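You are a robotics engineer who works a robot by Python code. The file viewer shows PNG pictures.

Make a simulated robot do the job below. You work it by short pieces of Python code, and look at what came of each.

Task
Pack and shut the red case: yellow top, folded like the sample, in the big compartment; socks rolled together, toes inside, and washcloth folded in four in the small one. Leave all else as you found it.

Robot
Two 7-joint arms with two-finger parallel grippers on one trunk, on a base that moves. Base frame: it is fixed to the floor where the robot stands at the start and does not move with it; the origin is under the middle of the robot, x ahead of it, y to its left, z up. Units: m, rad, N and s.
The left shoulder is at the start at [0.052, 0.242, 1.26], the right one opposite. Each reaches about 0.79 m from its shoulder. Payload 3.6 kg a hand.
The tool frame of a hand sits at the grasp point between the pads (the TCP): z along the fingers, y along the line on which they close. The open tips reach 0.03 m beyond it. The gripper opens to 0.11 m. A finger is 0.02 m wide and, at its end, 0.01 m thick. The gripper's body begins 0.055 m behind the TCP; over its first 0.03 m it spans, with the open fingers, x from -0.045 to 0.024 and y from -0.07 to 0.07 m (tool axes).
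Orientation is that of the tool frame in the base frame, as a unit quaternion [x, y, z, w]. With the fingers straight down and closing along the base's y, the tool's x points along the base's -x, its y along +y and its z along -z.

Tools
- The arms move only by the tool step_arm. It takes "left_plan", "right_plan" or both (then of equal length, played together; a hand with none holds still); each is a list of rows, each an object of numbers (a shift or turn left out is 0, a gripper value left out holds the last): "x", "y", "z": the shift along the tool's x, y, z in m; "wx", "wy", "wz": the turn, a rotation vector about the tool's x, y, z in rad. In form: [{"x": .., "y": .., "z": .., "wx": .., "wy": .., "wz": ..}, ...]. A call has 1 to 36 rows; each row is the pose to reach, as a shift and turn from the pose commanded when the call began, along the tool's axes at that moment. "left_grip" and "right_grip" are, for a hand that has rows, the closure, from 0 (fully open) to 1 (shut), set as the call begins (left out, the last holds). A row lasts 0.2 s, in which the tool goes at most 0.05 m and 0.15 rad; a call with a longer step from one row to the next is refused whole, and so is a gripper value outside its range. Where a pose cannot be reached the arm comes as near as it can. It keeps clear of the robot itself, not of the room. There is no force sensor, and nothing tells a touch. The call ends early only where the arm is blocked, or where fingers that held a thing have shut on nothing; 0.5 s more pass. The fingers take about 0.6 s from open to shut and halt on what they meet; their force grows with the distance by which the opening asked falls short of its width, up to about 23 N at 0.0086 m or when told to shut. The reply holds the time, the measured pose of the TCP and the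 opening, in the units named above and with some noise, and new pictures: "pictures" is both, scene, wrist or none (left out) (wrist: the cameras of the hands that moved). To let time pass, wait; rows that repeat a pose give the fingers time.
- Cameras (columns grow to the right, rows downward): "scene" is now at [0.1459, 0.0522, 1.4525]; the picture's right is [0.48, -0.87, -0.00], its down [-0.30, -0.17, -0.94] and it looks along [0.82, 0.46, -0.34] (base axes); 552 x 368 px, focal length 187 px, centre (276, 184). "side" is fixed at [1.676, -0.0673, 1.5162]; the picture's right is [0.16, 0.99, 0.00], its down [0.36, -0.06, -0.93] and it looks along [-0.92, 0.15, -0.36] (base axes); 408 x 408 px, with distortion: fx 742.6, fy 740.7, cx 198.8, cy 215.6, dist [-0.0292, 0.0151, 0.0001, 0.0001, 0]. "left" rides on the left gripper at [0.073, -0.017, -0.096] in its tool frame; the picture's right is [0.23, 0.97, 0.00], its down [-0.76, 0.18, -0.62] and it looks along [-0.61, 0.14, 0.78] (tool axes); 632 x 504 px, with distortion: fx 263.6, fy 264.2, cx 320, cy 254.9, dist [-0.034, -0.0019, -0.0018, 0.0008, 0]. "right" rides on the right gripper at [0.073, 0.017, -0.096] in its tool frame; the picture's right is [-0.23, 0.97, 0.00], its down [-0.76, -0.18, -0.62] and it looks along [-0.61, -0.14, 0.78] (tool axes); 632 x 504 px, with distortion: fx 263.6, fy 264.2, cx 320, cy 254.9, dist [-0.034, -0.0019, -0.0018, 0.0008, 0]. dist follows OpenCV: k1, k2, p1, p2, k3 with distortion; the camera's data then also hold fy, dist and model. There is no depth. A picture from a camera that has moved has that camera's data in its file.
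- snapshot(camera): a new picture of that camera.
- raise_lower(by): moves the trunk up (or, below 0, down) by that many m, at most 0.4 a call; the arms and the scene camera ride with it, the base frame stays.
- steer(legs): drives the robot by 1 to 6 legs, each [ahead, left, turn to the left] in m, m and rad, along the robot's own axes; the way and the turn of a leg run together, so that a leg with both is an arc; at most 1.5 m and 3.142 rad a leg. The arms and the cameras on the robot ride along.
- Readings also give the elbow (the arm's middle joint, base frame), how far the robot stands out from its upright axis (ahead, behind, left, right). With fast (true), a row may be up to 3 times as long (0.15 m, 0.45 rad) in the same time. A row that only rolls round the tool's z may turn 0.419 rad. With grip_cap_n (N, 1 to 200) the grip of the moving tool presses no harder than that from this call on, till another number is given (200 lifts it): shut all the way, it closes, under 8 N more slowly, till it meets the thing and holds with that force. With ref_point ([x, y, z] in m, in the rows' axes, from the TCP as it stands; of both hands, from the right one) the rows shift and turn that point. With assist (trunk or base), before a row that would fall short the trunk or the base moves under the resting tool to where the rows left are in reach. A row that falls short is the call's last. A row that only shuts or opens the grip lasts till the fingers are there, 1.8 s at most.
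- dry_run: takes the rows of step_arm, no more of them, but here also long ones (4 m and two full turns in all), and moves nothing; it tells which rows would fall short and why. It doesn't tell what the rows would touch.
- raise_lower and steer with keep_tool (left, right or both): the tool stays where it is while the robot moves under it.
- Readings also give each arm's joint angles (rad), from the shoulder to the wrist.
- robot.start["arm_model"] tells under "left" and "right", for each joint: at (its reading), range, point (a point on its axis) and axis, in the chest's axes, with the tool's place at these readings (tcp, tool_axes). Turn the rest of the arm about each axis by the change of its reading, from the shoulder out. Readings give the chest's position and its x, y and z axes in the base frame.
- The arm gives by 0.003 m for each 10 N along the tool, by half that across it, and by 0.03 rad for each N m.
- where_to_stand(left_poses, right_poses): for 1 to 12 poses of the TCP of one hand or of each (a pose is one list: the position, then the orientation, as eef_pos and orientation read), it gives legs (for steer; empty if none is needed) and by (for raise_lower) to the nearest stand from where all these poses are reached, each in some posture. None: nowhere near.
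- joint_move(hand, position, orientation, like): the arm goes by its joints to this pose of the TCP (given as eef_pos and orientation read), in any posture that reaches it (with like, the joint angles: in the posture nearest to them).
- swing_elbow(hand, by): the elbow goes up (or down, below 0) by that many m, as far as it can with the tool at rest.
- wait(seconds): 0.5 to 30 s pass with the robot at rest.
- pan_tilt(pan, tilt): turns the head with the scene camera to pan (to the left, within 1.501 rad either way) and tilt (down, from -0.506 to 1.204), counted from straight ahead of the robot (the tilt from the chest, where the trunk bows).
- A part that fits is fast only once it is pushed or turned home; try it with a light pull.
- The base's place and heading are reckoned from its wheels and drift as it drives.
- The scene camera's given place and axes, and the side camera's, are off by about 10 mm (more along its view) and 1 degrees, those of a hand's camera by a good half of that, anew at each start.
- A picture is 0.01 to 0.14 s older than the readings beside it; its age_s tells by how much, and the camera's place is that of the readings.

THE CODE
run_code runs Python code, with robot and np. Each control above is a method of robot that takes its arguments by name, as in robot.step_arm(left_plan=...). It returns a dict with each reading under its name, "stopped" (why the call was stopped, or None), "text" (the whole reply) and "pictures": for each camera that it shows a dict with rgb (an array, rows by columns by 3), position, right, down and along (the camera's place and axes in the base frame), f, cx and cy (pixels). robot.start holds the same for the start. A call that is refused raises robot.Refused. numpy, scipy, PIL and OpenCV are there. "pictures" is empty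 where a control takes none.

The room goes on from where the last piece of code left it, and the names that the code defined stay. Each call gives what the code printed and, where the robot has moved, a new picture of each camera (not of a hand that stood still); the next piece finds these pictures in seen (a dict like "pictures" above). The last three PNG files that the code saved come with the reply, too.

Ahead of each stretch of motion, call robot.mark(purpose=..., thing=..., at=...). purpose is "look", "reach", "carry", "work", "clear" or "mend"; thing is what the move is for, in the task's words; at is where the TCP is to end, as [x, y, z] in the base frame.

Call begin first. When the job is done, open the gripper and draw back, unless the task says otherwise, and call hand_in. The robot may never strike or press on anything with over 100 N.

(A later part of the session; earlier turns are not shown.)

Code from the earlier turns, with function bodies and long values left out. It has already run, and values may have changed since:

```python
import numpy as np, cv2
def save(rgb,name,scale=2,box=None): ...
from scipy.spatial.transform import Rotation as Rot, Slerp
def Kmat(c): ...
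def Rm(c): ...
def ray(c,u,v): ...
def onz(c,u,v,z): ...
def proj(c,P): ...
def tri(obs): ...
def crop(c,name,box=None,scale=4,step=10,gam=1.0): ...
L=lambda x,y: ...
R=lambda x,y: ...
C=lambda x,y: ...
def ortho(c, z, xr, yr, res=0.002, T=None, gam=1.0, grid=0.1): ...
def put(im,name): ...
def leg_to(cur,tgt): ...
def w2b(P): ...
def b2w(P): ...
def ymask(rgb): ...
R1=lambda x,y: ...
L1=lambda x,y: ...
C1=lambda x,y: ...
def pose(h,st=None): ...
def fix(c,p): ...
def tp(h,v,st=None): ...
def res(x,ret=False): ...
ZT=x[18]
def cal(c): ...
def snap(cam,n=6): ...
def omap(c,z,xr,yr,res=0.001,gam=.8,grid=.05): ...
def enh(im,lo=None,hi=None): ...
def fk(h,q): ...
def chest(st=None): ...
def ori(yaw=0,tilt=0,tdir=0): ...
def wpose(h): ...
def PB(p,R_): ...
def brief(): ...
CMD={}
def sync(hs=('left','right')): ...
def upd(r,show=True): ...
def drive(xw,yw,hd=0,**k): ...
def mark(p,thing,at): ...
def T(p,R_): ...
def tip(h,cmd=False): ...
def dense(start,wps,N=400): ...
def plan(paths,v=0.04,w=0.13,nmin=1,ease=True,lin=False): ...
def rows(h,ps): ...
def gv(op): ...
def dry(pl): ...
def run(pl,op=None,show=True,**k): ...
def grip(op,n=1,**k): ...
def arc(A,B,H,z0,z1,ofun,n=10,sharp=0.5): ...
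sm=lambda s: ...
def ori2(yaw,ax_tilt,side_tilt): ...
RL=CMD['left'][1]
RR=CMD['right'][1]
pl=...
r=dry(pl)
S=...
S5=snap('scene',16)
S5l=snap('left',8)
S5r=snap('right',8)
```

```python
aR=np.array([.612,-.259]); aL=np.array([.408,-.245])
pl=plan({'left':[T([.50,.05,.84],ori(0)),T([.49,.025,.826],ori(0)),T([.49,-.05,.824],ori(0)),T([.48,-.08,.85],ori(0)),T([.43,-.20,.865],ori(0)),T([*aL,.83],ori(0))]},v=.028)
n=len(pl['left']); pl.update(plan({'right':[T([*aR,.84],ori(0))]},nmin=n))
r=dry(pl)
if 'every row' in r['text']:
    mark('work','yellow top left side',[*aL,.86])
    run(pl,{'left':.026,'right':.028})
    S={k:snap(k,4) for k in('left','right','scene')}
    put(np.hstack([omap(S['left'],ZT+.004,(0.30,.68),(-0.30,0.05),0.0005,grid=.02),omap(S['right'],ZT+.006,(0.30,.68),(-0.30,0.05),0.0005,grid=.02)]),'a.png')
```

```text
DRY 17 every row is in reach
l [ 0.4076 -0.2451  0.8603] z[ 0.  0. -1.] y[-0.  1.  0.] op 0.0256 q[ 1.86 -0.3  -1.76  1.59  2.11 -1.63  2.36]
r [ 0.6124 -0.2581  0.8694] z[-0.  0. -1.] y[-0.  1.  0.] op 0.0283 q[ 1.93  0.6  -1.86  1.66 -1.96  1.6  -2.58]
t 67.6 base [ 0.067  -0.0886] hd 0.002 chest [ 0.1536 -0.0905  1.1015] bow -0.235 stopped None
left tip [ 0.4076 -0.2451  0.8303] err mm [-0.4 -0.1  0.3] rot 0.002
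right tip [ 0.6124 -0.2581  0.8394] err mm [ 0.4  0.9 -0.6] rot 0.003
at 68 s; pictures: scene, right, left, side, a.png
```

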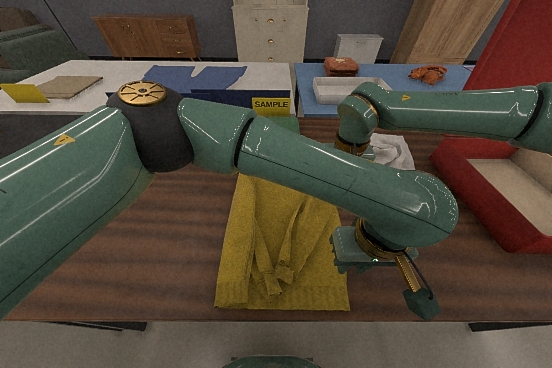

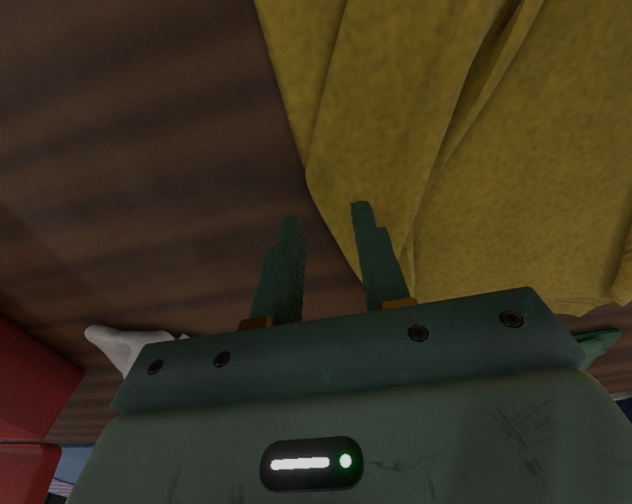

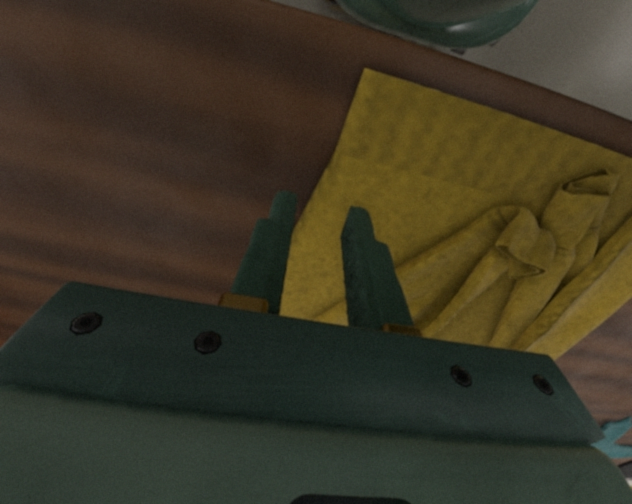

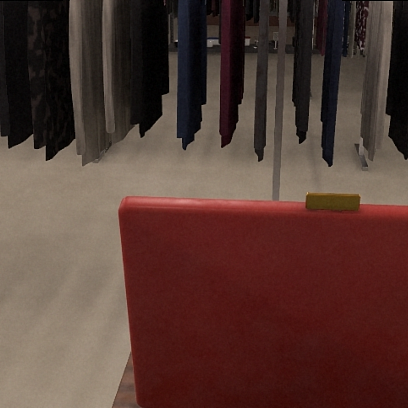

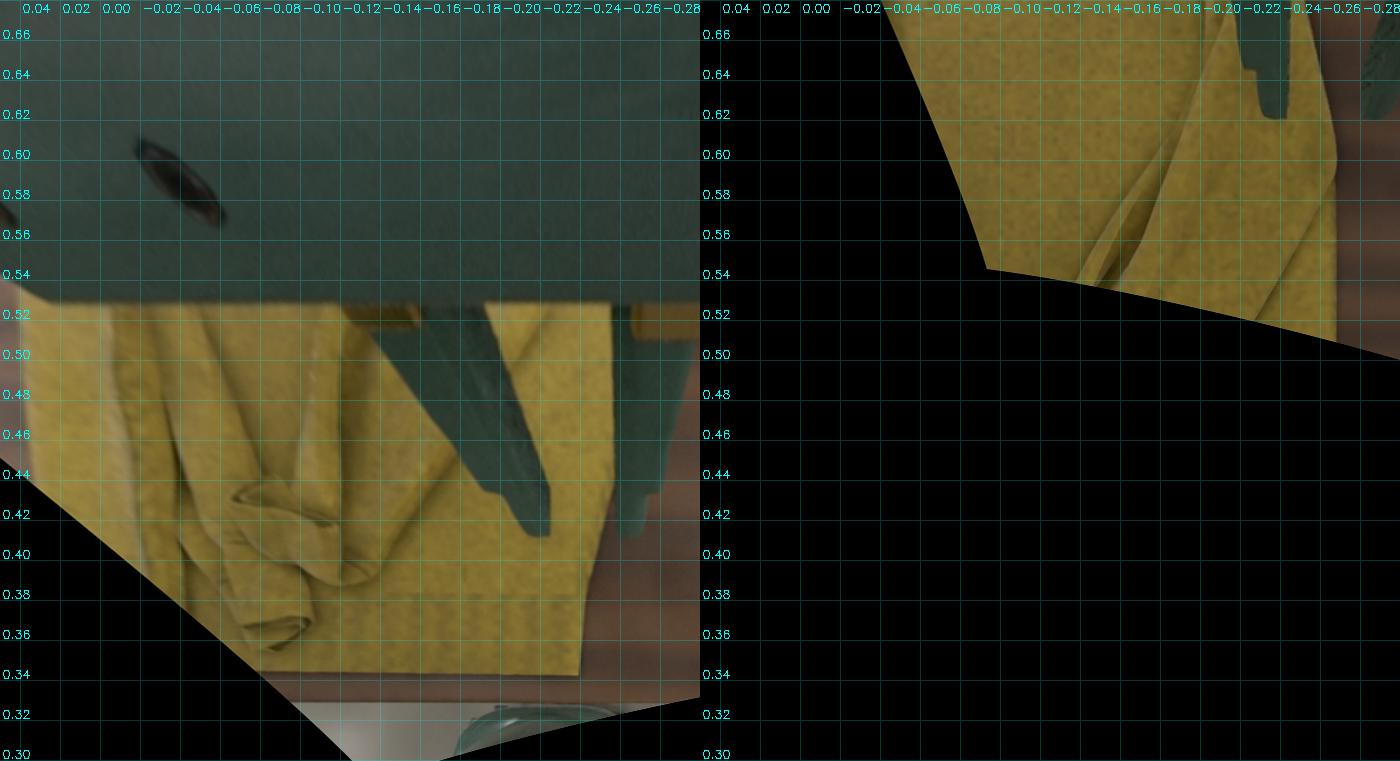

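```python
S5=snap('scene',16); crop(S5,'a.png',(205,165,360,318),6.5,10,gam=.85)
crop(S['left'],'b.png',(420,120,632,380),4,10,gam=.75)
```

```text
at 68 s; pictures: a.png, b.png
```

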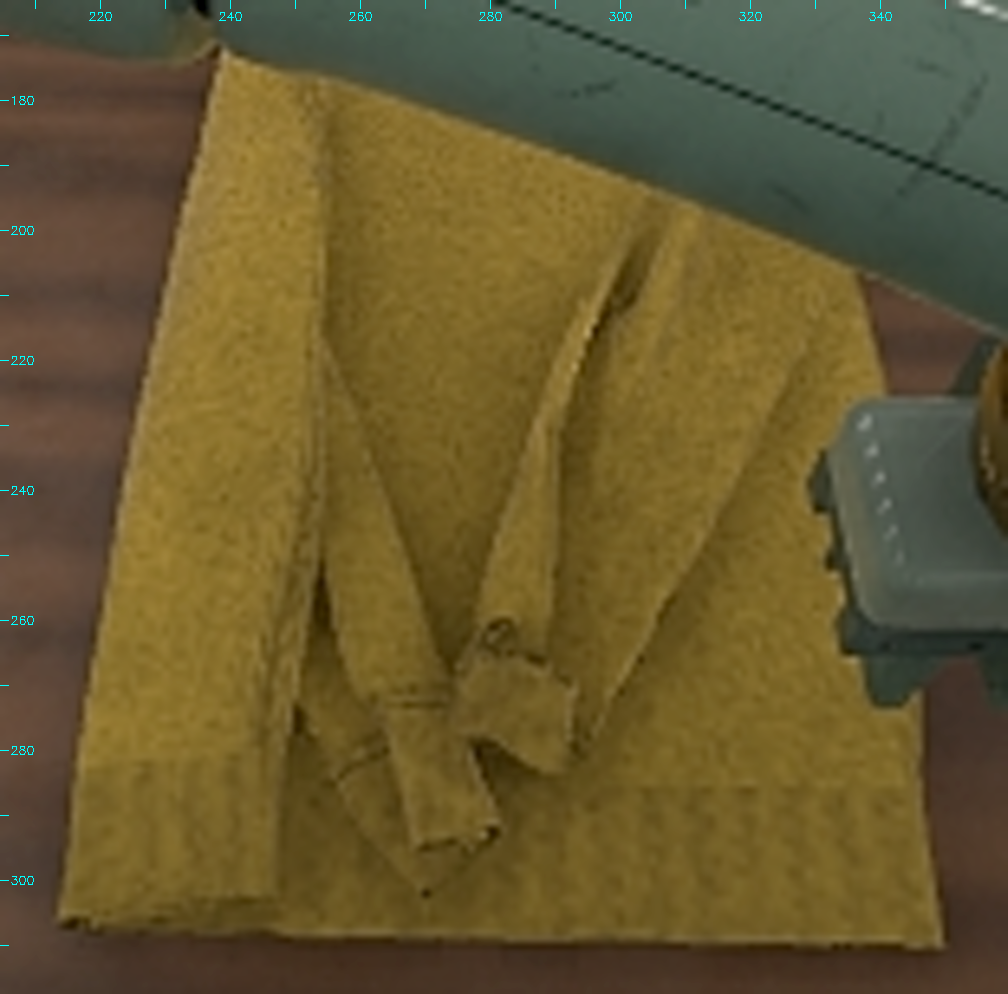

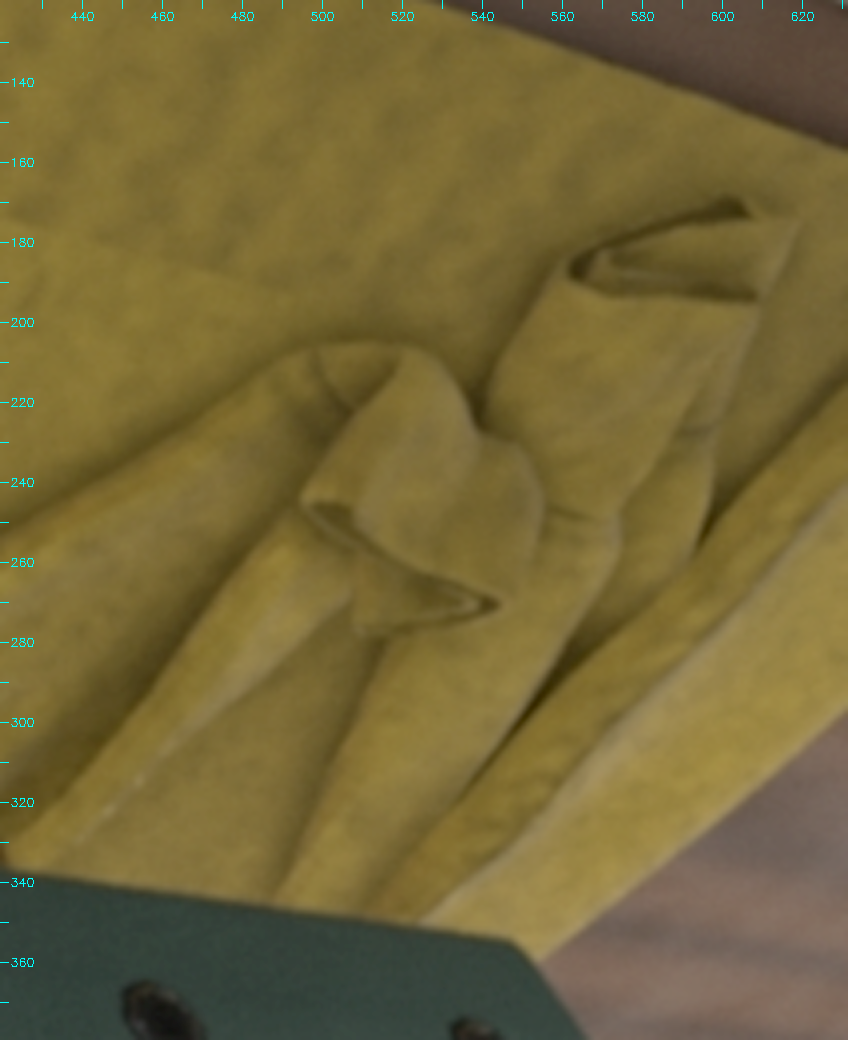

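```python
aL=np.array([.404,-.2445])
mark('work','yellow top right side',[*aR,.83])
pl=plan({'right':[T([*aR,.815],ori(0)),T([*aR,.800],ori(0))],'left':[T([*aL,.812],ori(0)),T([*aL,.7995],ori(0))]},v=.014)
run(pl)
grip({'left':0,'right':0},2)
bL=np.array([.404,-.124]); bR=np.array([.612,-.112])
pl2=plan({'right':arc(aR,bR,.06,.802,.824,lambda s:ori(0,38*s,-90),8,.5),'left':arc(aL,bL,.05,.801,.828,lambda s:ori(0,42*s,-90),8,.5)},v=.02,w=.1)
r=dry(pl2)
```

```text
l [ 0.4033 -0.2447  0.8309] z[ 0.  0. -1.] y[-0.  1.  0.] op 0.0258 q[ 1.8  -0.3  -1.81  1.58  2.04 -1.59  2.35]
r [ 0.6119 -0.2582  0.8333] z[ 0.  0. -1.] y[-0.  1.  0.] op 0.0283 q[ 1.86  0.59 -1.88  1.64 -2.    1.53 -2.55]
t 68.7 base [ 0.067  -0.0886] hd 0.002 chest [ 0.1523 -0.0907  1.102 ] bow -0.234 stopped None
right tip [ 0.612  -0.2581  0.8033] err mm [-0.1  0.8  3.3] rot 0.004
left tip [ 0.4033 -0.2447  0.8009] err mm [-0.7 -0.2  1.4] rot 0.000
l [ 0.4036 -0.2442  0.8309] z[ 0.  0. -1.] y[-0.  1.  0.] op 0.0000 q[ 1.8  -0.3  -1.81  1.58  2.04 -1.59  2.35]
r [ 0.6117 -0.2574  0.8333] z[ 0.    0.01 -1.  ] y[0.   1.   0.01] op 0.0036 q[ 1.86  0.6  -1.87  1.65 -2.    1.53 -2.54]
t 69.4 base [ 0.067  -0.0885] hd 0.002 chest [ 0.1527 -0.0903  1.1017] bow -0.234 stopped None
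left tip [ 0.4036 -0.2442  0.8009] err mm [-0.4  0.3  1.4] rot 0.000
right tip [ 0.6118 -0.2571  0.8033] err mm [-0.3  1.6  3.3] rot 0.009
DRY 12 every row is in reach
at 70 s; pictures: scene, right, left, side
```

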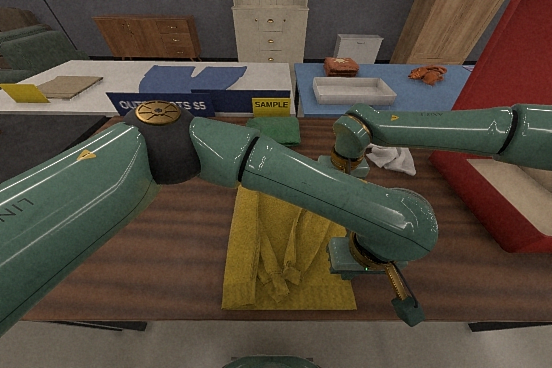

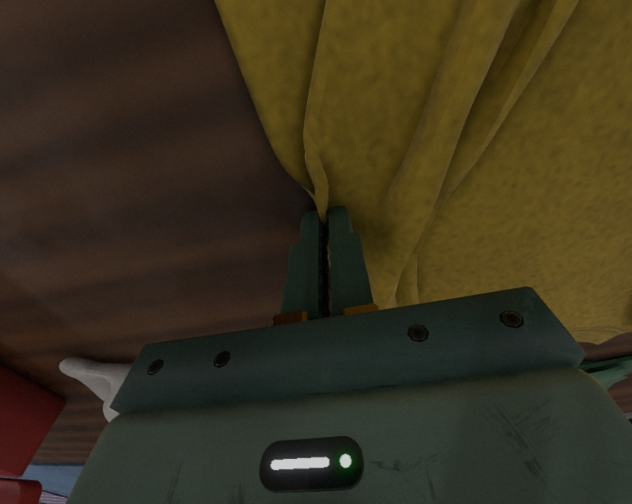

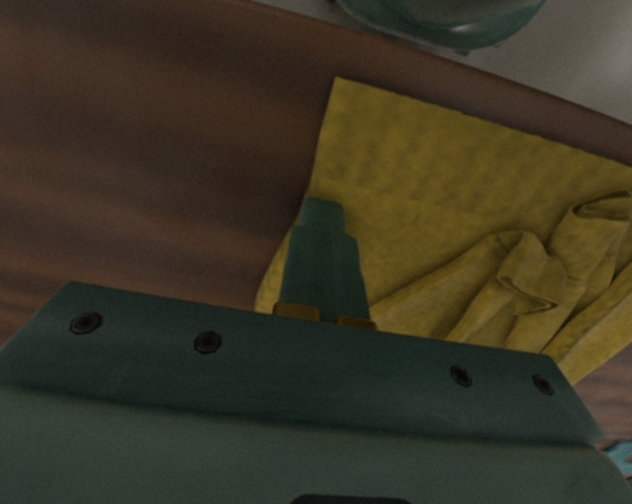

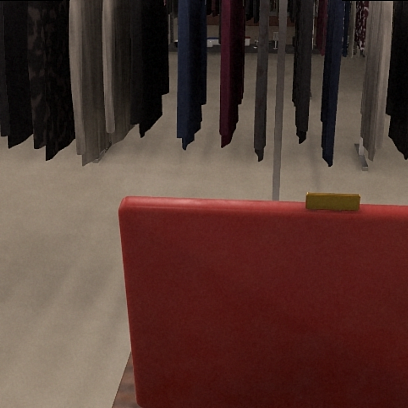

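```python
Sx=snap('left',3); put(omap(Sx,ZT+.003,(0.32,.50),(-0.30,-0.18),0.0003,grid=.02),'b.png')
mark('mend','yellow top right side',[.404,-.255,.83])
run(plan({'left':[T([.404,-.25,.816],ori(0,3,90))]},v=.02),show=False)
aL=np.array([.404,-.2545])
run(plan({'left':[T([*aL,.815],ori(0,3,90)),T([*aL,.799],ori(0,3,90))]},v=.007),{'left':.028})
Sx=snap('left',3); crop(Sx,'a.png',(230,100,420,330),4,gam=.7)
```

```text
l [ 0.4044 -0.2558  0.8299] z[ 0.    0.06 -1.  ] y[-0.    1.    0.06] op 0.0281 q[ 1.79 -0.37 -1.81  1.47  2.1  -1.66  2.34]
r [ 0.6117 -0.2578  0.8333] z[ 0.    0.01 -1.  ] y[0.   1.   0.01] op 0.0036 q[ 1.85  0.59 -1.87  1.64 -2.    1.52 -2.54]
t 72.4 base [ 0.067  -0.0886] hd 0.002 chest [ 0.1524 -0.0904  1.1023] bow -0.233 stopped None
left tip [ 0.4044 -0.2541  0.7999] err mm [0.4 0.3 0.9] rot 0.004
at 72 s; pictures: scene, left, side, b.png, a.png
```

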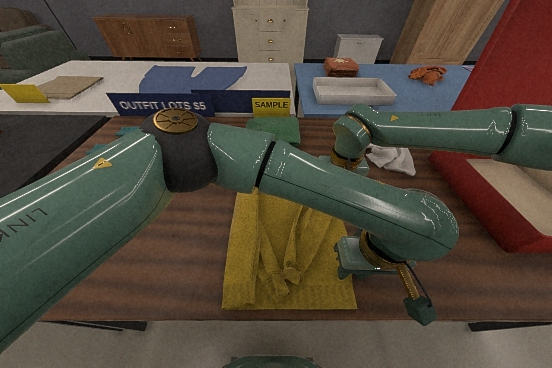

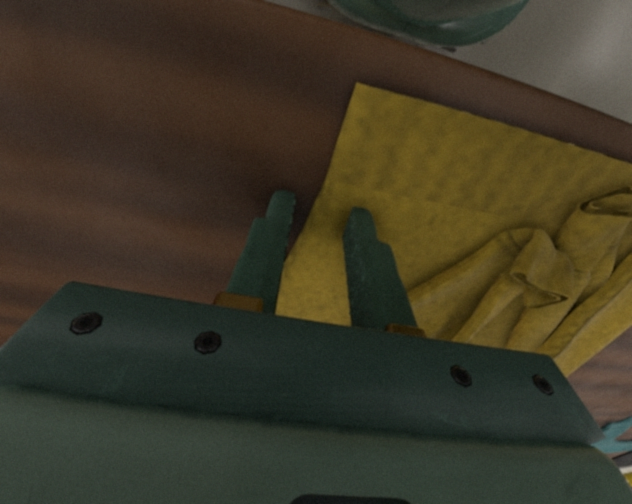

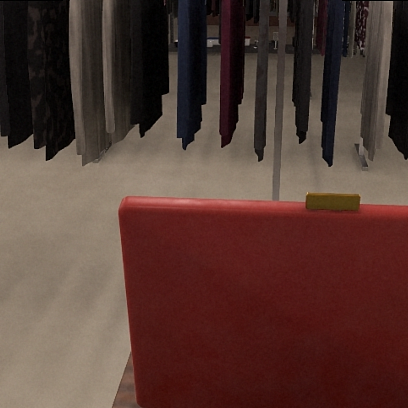

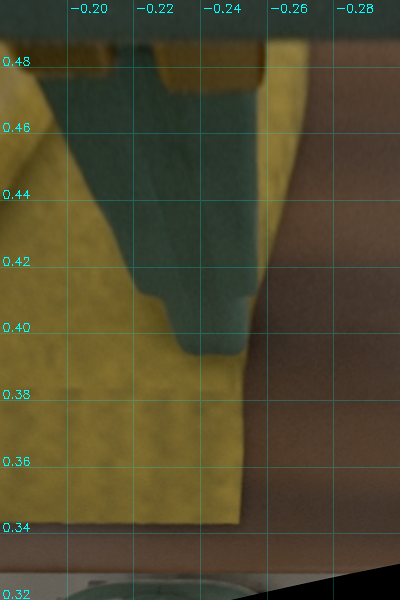

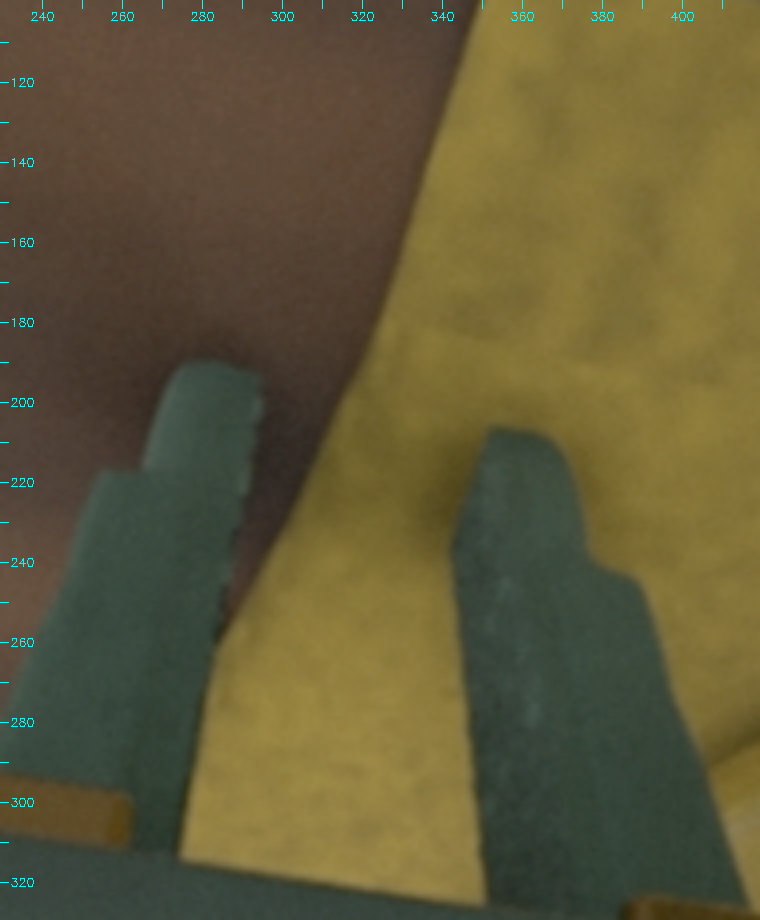

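```python
run(plan({'left':[T([.404,-.2535,.797],ori(0,3,90))]}))
grip({'left':0},2)
Sx=snap('left',3); crop(Sx,'a.png',(230,100,420,330),4,gam=.7)
```

```text
l [ 0.4045 -0.2557  0.8297] z[ 0.    0.05 -1.  ] y[-0.    1.    0.05] op 0.0281 q[ 1.79 -0.37 -1.82  1.47  2.1  -1.66  2.34]
r [ 0.6117 -0.2578  0.8333] z[ 0.    0.01 -1.  ] y[0.   1.   0.01] op 0.0036 q[ 1.85  0.59 -1.87  1.64 -2.    1.52 -2.54]
t 72.7 base [ 0.067  -0.0886] hd 0.002 chest [ 0.1522 -0.0905  1.1024] bow -0.233 stopped None
left tip [ 0.4045 -0.2541  0.7997] err mm [ 0.5 -0.6  2.7] rot 0.002
l [ 0.4039 -0.2548  0.8304] z[ 0.    0.06 -1.  ] y[-0.    1.    0.06] op 0.0023 q[ 1.8  -0.37 -1.82  1.48  2.1  -1.66  2.35]
r [ 0.6117 -0.2577  0.8333] z[ 0.    0.01 -1.  ] y[0.   1.   0.01] op 0.0036 q[ 1.85  0.59 -1.87  1.64 -2.    1.52 -2.54]
t 73.5 base [ 0.067  -0.0885] hd 0.002 chest [ 0.1521 -0.0902  1.1023] bow -0.233 stopped None
left tip [ 0.404  -0.2531  0.8004] err mm [-0.1  0.3  3.4] rot 0.004
at 74 s; pictures: scene, left, side, a.png
```

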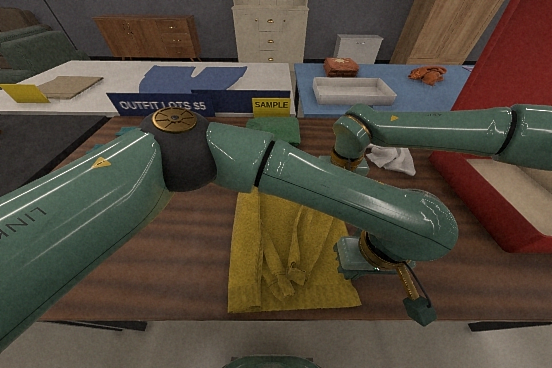

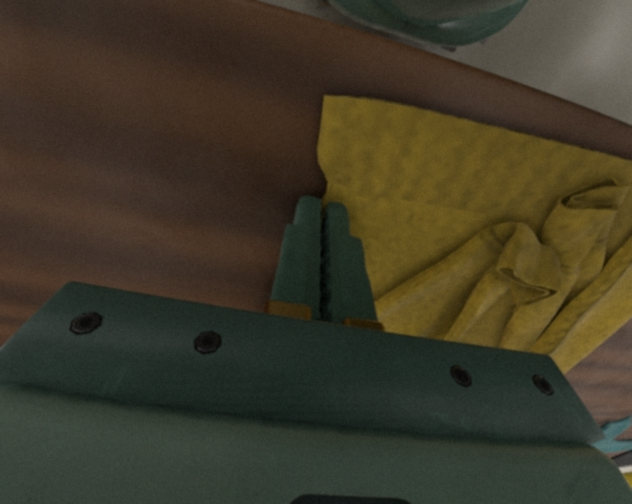

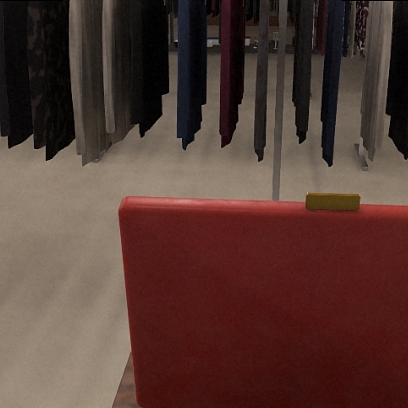

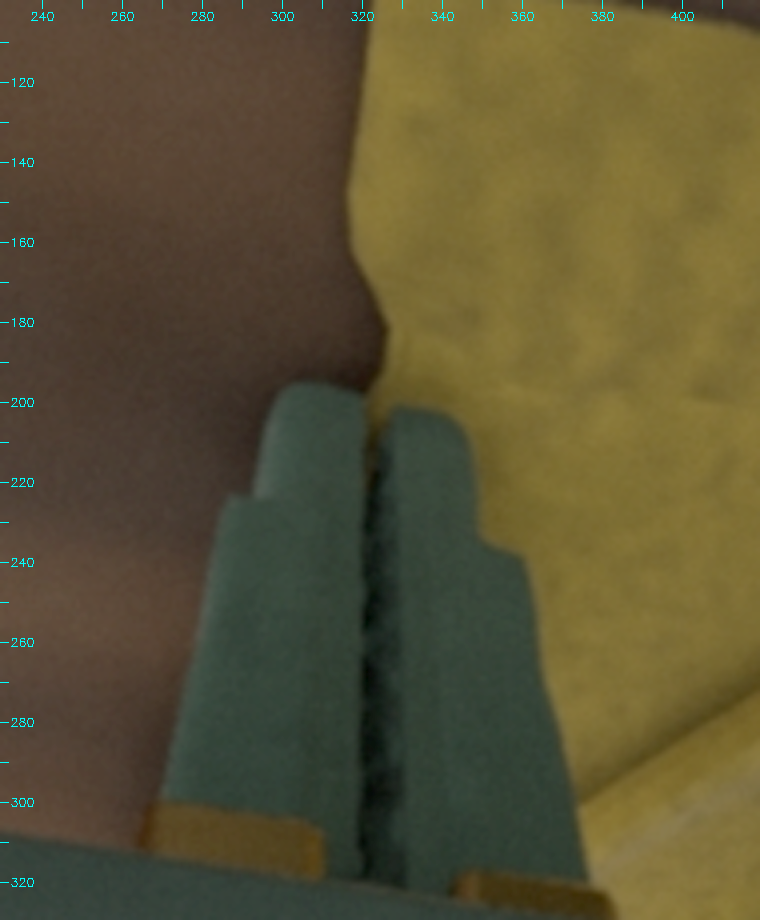

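```python
Sx=snap('scene',6)
def edge_rows(c,z,xs,yr,mask=ymask):
    im=omap(c,z,(0.25,1.0),yr,0.001,gam=1,grid=0); m=mask(im)
    for x_ in xs:
        i=np.nonzero(m[int(round((1.0-x_)/.001))])[0]
        if len(i): print('x %.2f  y %.3f .. %.3f  w %.3f'%(x_,yr[1]-i[0]*.001,yr[1]-i[-1]*.001,(i[-1]-i[0])*.001))
edge_rows(Sx,ZT+.008,[.35,.40,.45,.5,.55,.6],(-.35,.1))
aL=np.array([.404,-.2535])
bL=np.array([.408,-.143]); bR=np.array([.616,-.119])
pl2=plan({'right':arc(aR,bR,.056,.802,.824,lambda s:ori(0,38*s,-90),8,.5),'left':arc(aL,bL,.045,.801,.826,lambda s:ori(2,3-45*s,90),8,.5)},v=.02,w=.1)
r=dry(pl2)
if 'every row' in r['text']:
    mark('work','yellow top right side',[*bR,.85])
    run(pl2)
    S={k:snap(k,4) for k in('left','right','scene')}
    put(omap(S['scene'],ZT+.008,(0.28,.9),(-0.4,0.3),0.001),'a.png')
```

```text
x 0.35  y -0.009 .. -0.261  w 0.252
x 0.40  y -0.003 .. -0.240  w 0.237
x 0.45  y -0.001 .. -0.231  w 0.230
x 0.50  y 0.002 .. -0.315  w 0.317
x 0.55  y 0.002 .. -0.229  w 0.231
x 0.60  y 0.007 .. -0.114  w 0.121
DRY 12 every row is in reach
l [ 0.4082 -0.1234  0.8478] z[ 0.   -0.67 -0.74] y[-0.03  0.74 -0.67] op 0.0021 q[ 1.4   0.56 -1.59  2.3   1.29 -1.05  2.09]
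r [ 0.616  -0.0993  0.8471] z[-0.   -0.61 -0.79] y[-0.    0.79 -0.61] op 0.0034 q[ 1.87 -0.35 -2.2   0.82 -2.12  2.16 -2.81]
t 77.2 base [ 0.067  -0.0885] hd 0.002 chest [ 0.1529 -0.0905  1.1025] bow -0.234 stopped None
right tip [ 0.6159 -0.1176  0.8233] err mm [-0.   1.2 -0.5] rot 0.006
left tip [ 0.4082 -0.1435  0.8256] err mm [ 0.2 -0.5 -0.5] rot 0.006
at 78 s; pictures: scene, right, left, side, a.png
```

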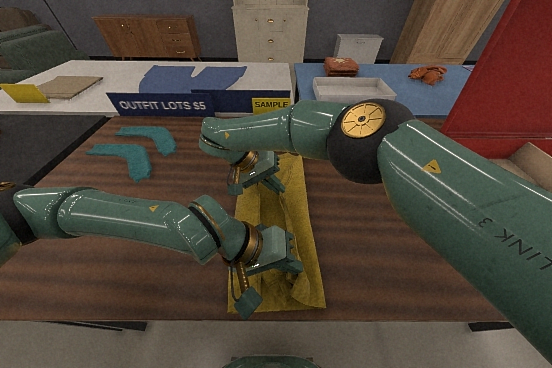

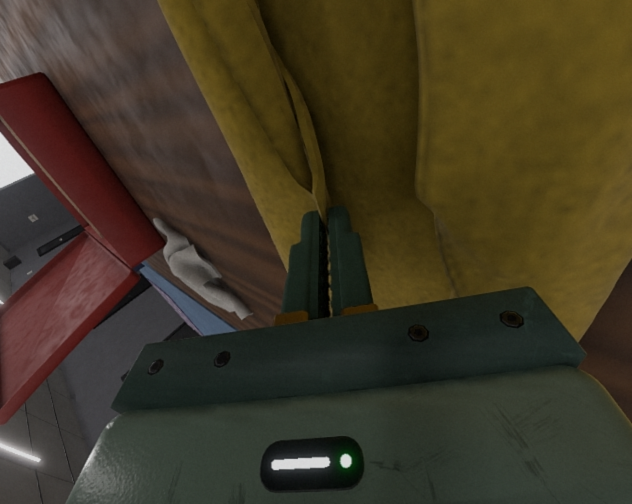

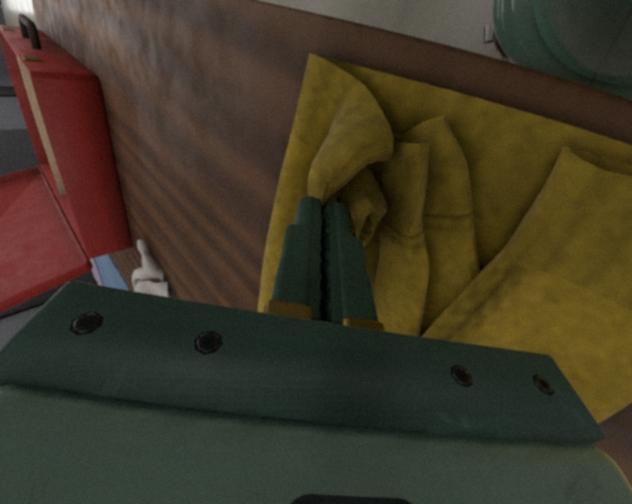

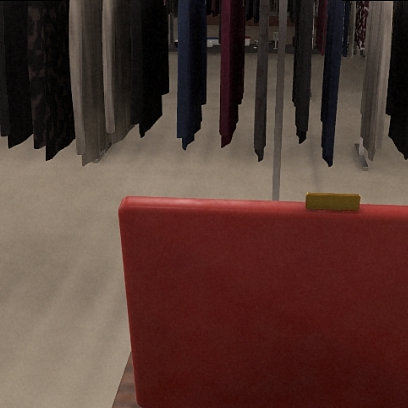

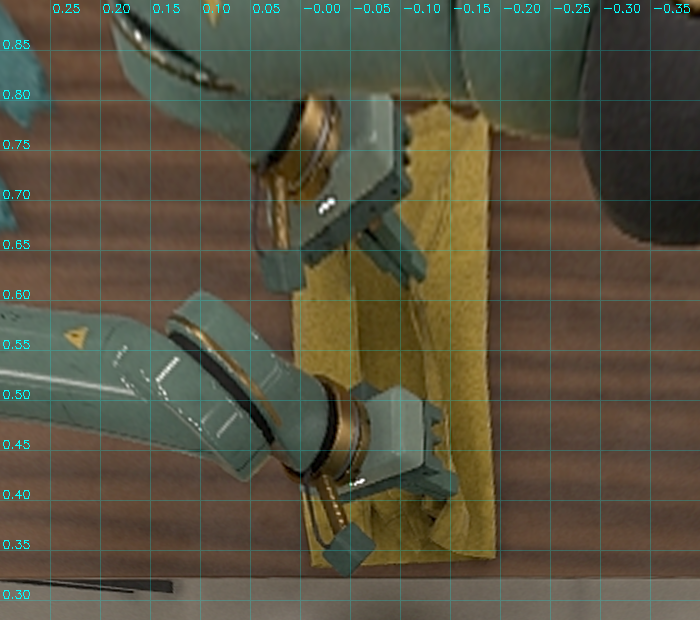

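```python
mark('clear','yellow top right side',[.66,-.1,.93])
grip({'left':.014,'right':.016},1,show=False)
RL=CMD['left'][1]; RR=CMD['right'][1]
pl=plan({'right':[T([.616,-.096,.84],RR),T([.63,-.12,.89],ori(-25,20,-90)),T([.67,-.21,.91],ori(-65,0,0)),T([.69,-.20,.90],ori(-90,10,90))],
         'left':[T([.408,-.118,.842],RL),T([.43,-.06,.89],ori(-20,24,-90)),T([.56,.02,.91],ori(-60,14,-90)),T([.69,.02,.90],ori(-90,10,-90))]},v=.04)
r=dry(pl)
if 'every row' in r['text']:
    run(pl)
    mark('reach','yellow top shoulders',[.745,.02,.93])
    drive(0.125,-0.09)
    S={k:snap(k,6) for k in('left','right','scene')}
    put(np.hstack([omap(S['scene'],ZT+.012,(0.30,.87),(-0.28,0.1),0.0007),omap(S['left'],ZT+.012,(0.30,.87),(-0.28,0.1),0.0007)]),'a.png')
```

```text
DRY 16 every row is in reach
l [0.6903 0.0242 0.9296] z[-0.   -0.17 -0.99] y[ 1. -0. -0.] op 0.0143 q[ 1.75  0.39 -1.4   1.21  2.2  -1.91 -0.15]
r [ 0.6902 -0.2044  0.9287] z[-0.    0.18 -0.98] y[ 1. -0. -0.] op 0.0164 q[ 1.74  0.39 -1.38  1.21 -2.18  1.91 -1.37]
t 86.6 base [ 0.067  -0.0886] hd 0.002 chest [ 0.1529 -0.0905  1.1024] bow -0.234 stopped None
right tip [ 0.6902 -0.1991  0.8992] err mm [ 0.2  0.8 -0.8] rot 0.004
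left tip [0.6903 0.019  0.9   ] err mm [ 0.3 -1.   0.1] rot 0.004
l [0.748  0.0229 0.9299] z[ 0.   -0.17 -0.99] y[ 1. -0.  0.] op 0.0143 q[ 1.75  0.39 -1.4   1.21  2.2  -1.91 -0.14]
r [ 0.7478 -0.2061  0.9289] z[ 0.    0.18 -0.98] y[ 1. -0. -0.] op 0.0164 q[ 1.74  0.39 -1.38  1.21 -2.18  1.91 -1.37]
t 88.3 base [ 0.1281 -0.0952] hd 0.001 chest [ 0.2111 -0.0915  1.1024] bow -0.234 stopped None
at 88 s; pictures: scene, right, left, side, a.png
```

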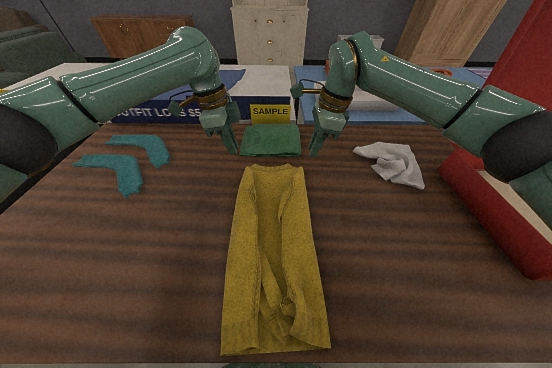

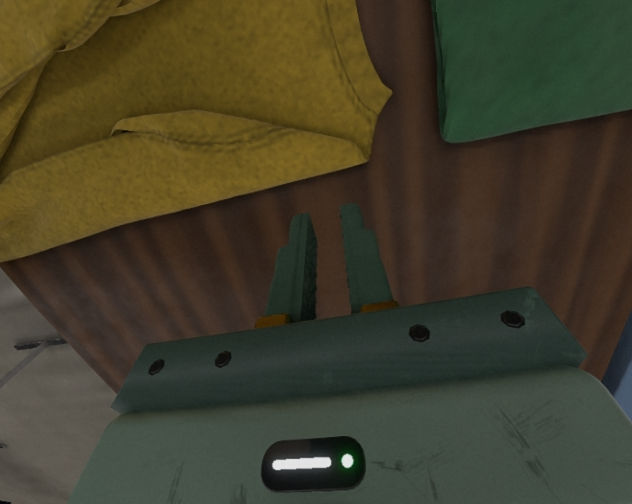

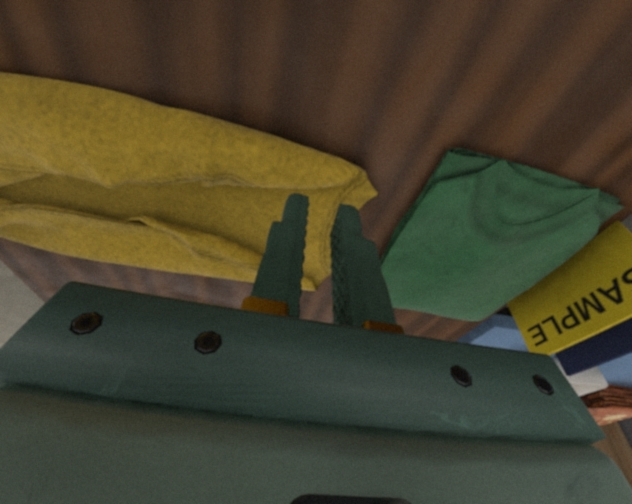

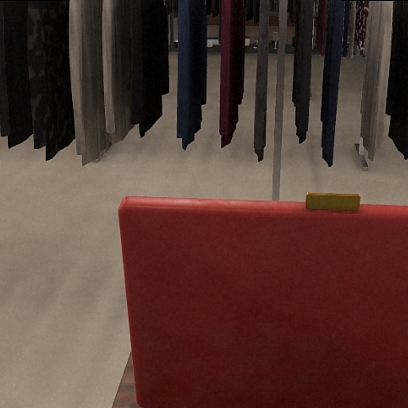

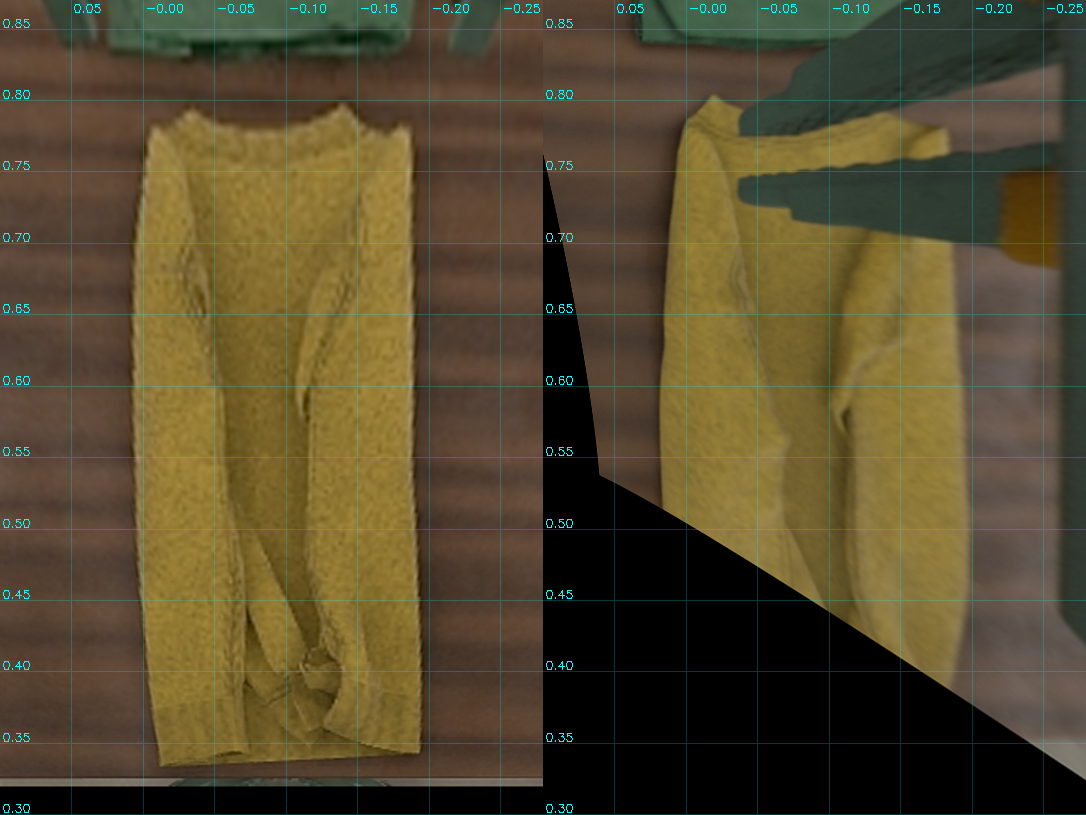

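```python
S6={k:snap(k,10) for k in('left','right')}
crop(S6['left'],'a.png',(370,135,632,330),5,10,gam=.7)
put(np.hstack([omap(S6['left'],ZT+.006,(0.68,.86),(-0.21,0.04),0.00036,grid=.02),omap(S6['right'],ZT+.006,(0.68,.86),(-0.21,0.04),0.00036,grid=.02)]),'b.png')
```

```text
at 88 s; pictures: a.png, b.png
```

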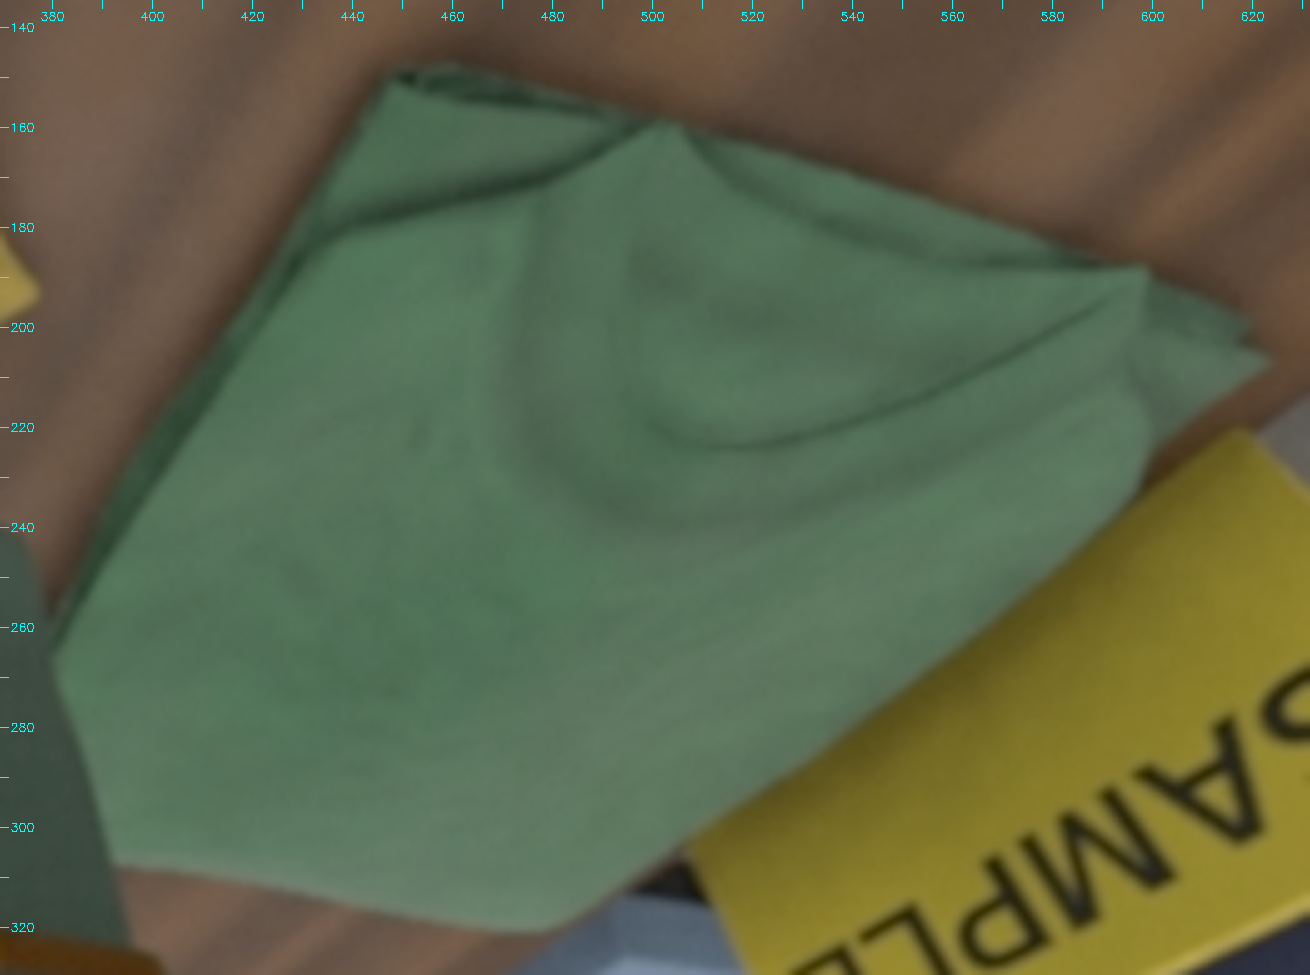

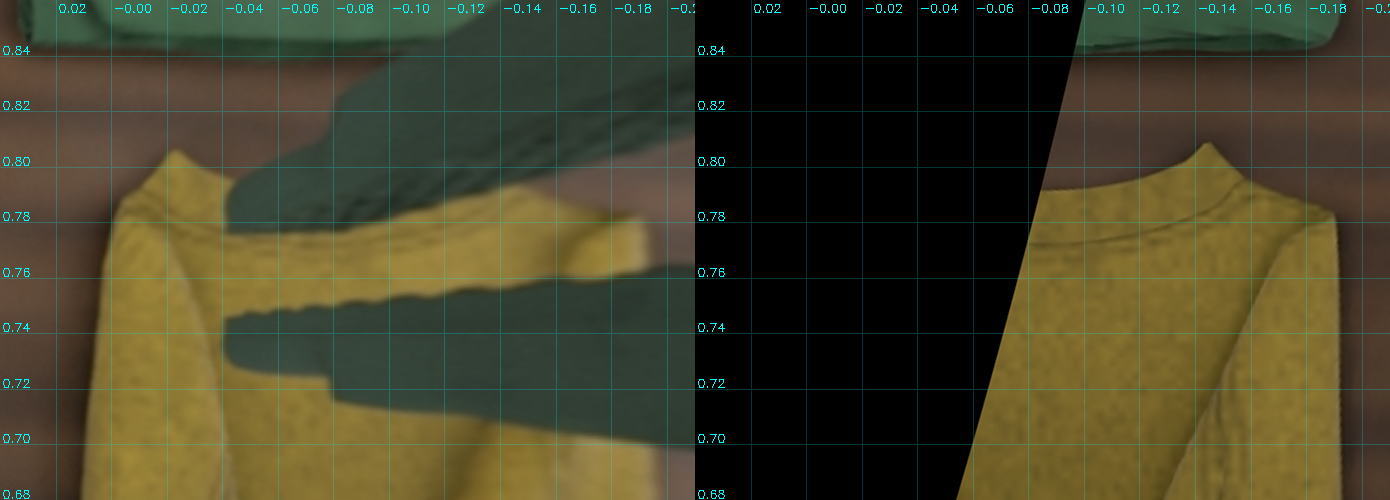

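```python
oL=lambda t:Rot.from_rotvec([0,-np.radians(t),0])*ori(-90,9,-90)
oR=lambda t:Rot.from_rotvec([0,-np.radians(t),0])*ori(-90,9,90)
print(oL(20).apply([0,0,1]))
aL=np.array([.781,-.014]); aR=np.array([.777,-.178])
pl=plan({'left':[T([*aL,.835],oL(-3)),T([*aL,.812],oL(-3))],'right':[T([*aR,.835],oR(-3)),T([*aR,.812],oR(-3))]},v=.03)
r=dry(pl)
if 'every row' in r['text']:
    mark('reach','yellow top shoulders',[*aL,.84])
    run(pl,{'left':.038,'right':.034})
    S={k:snap(k,3) for k in('left','right')}
    crop(S['left'],'a.png',(200,100,440,330),4,gam=.7);crop(S['right'],'b.png',(200,100,440,330),4,gam=.7)
```

```text
[ 0.3378 -0.1564 -0.9281]
DRY 5 every row is in reach
l [ 0.7831 -0.0099  0.8409] z[-0.06 -0.16 -0.99] y[ 1.    0.   -0.06] op 0.0382 q[ 1.62  0.12 -1.38  0.73  2.05 -1.81 -0.41]
r [ 0.7786 -0.1827  0.8413] z[-0.05  0.16 -0.99] y[ 1.   -0.   -0.05] op 0.0344 q[ 1.63  0.17 -1.43  0.8  -2.16  1.78 -1.5 ]
t 89.8 base [ 0.1281 -0.0952] hd 0.001 chest [ 0.2114 -0.0917  1.1023] bow -0.234 stopped None
left tip [ 0.7814 -0.0147  0.8113] err mm [ 0.6 -0.6 -0.7] rot 0.008
right tip [ 0.7771 -0.1779  0.8117] err mm [ 0.1 -0.  -0.3] rot 0.004
at 90 s; pictures: scene, right, left, side, a.png, b.png
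```

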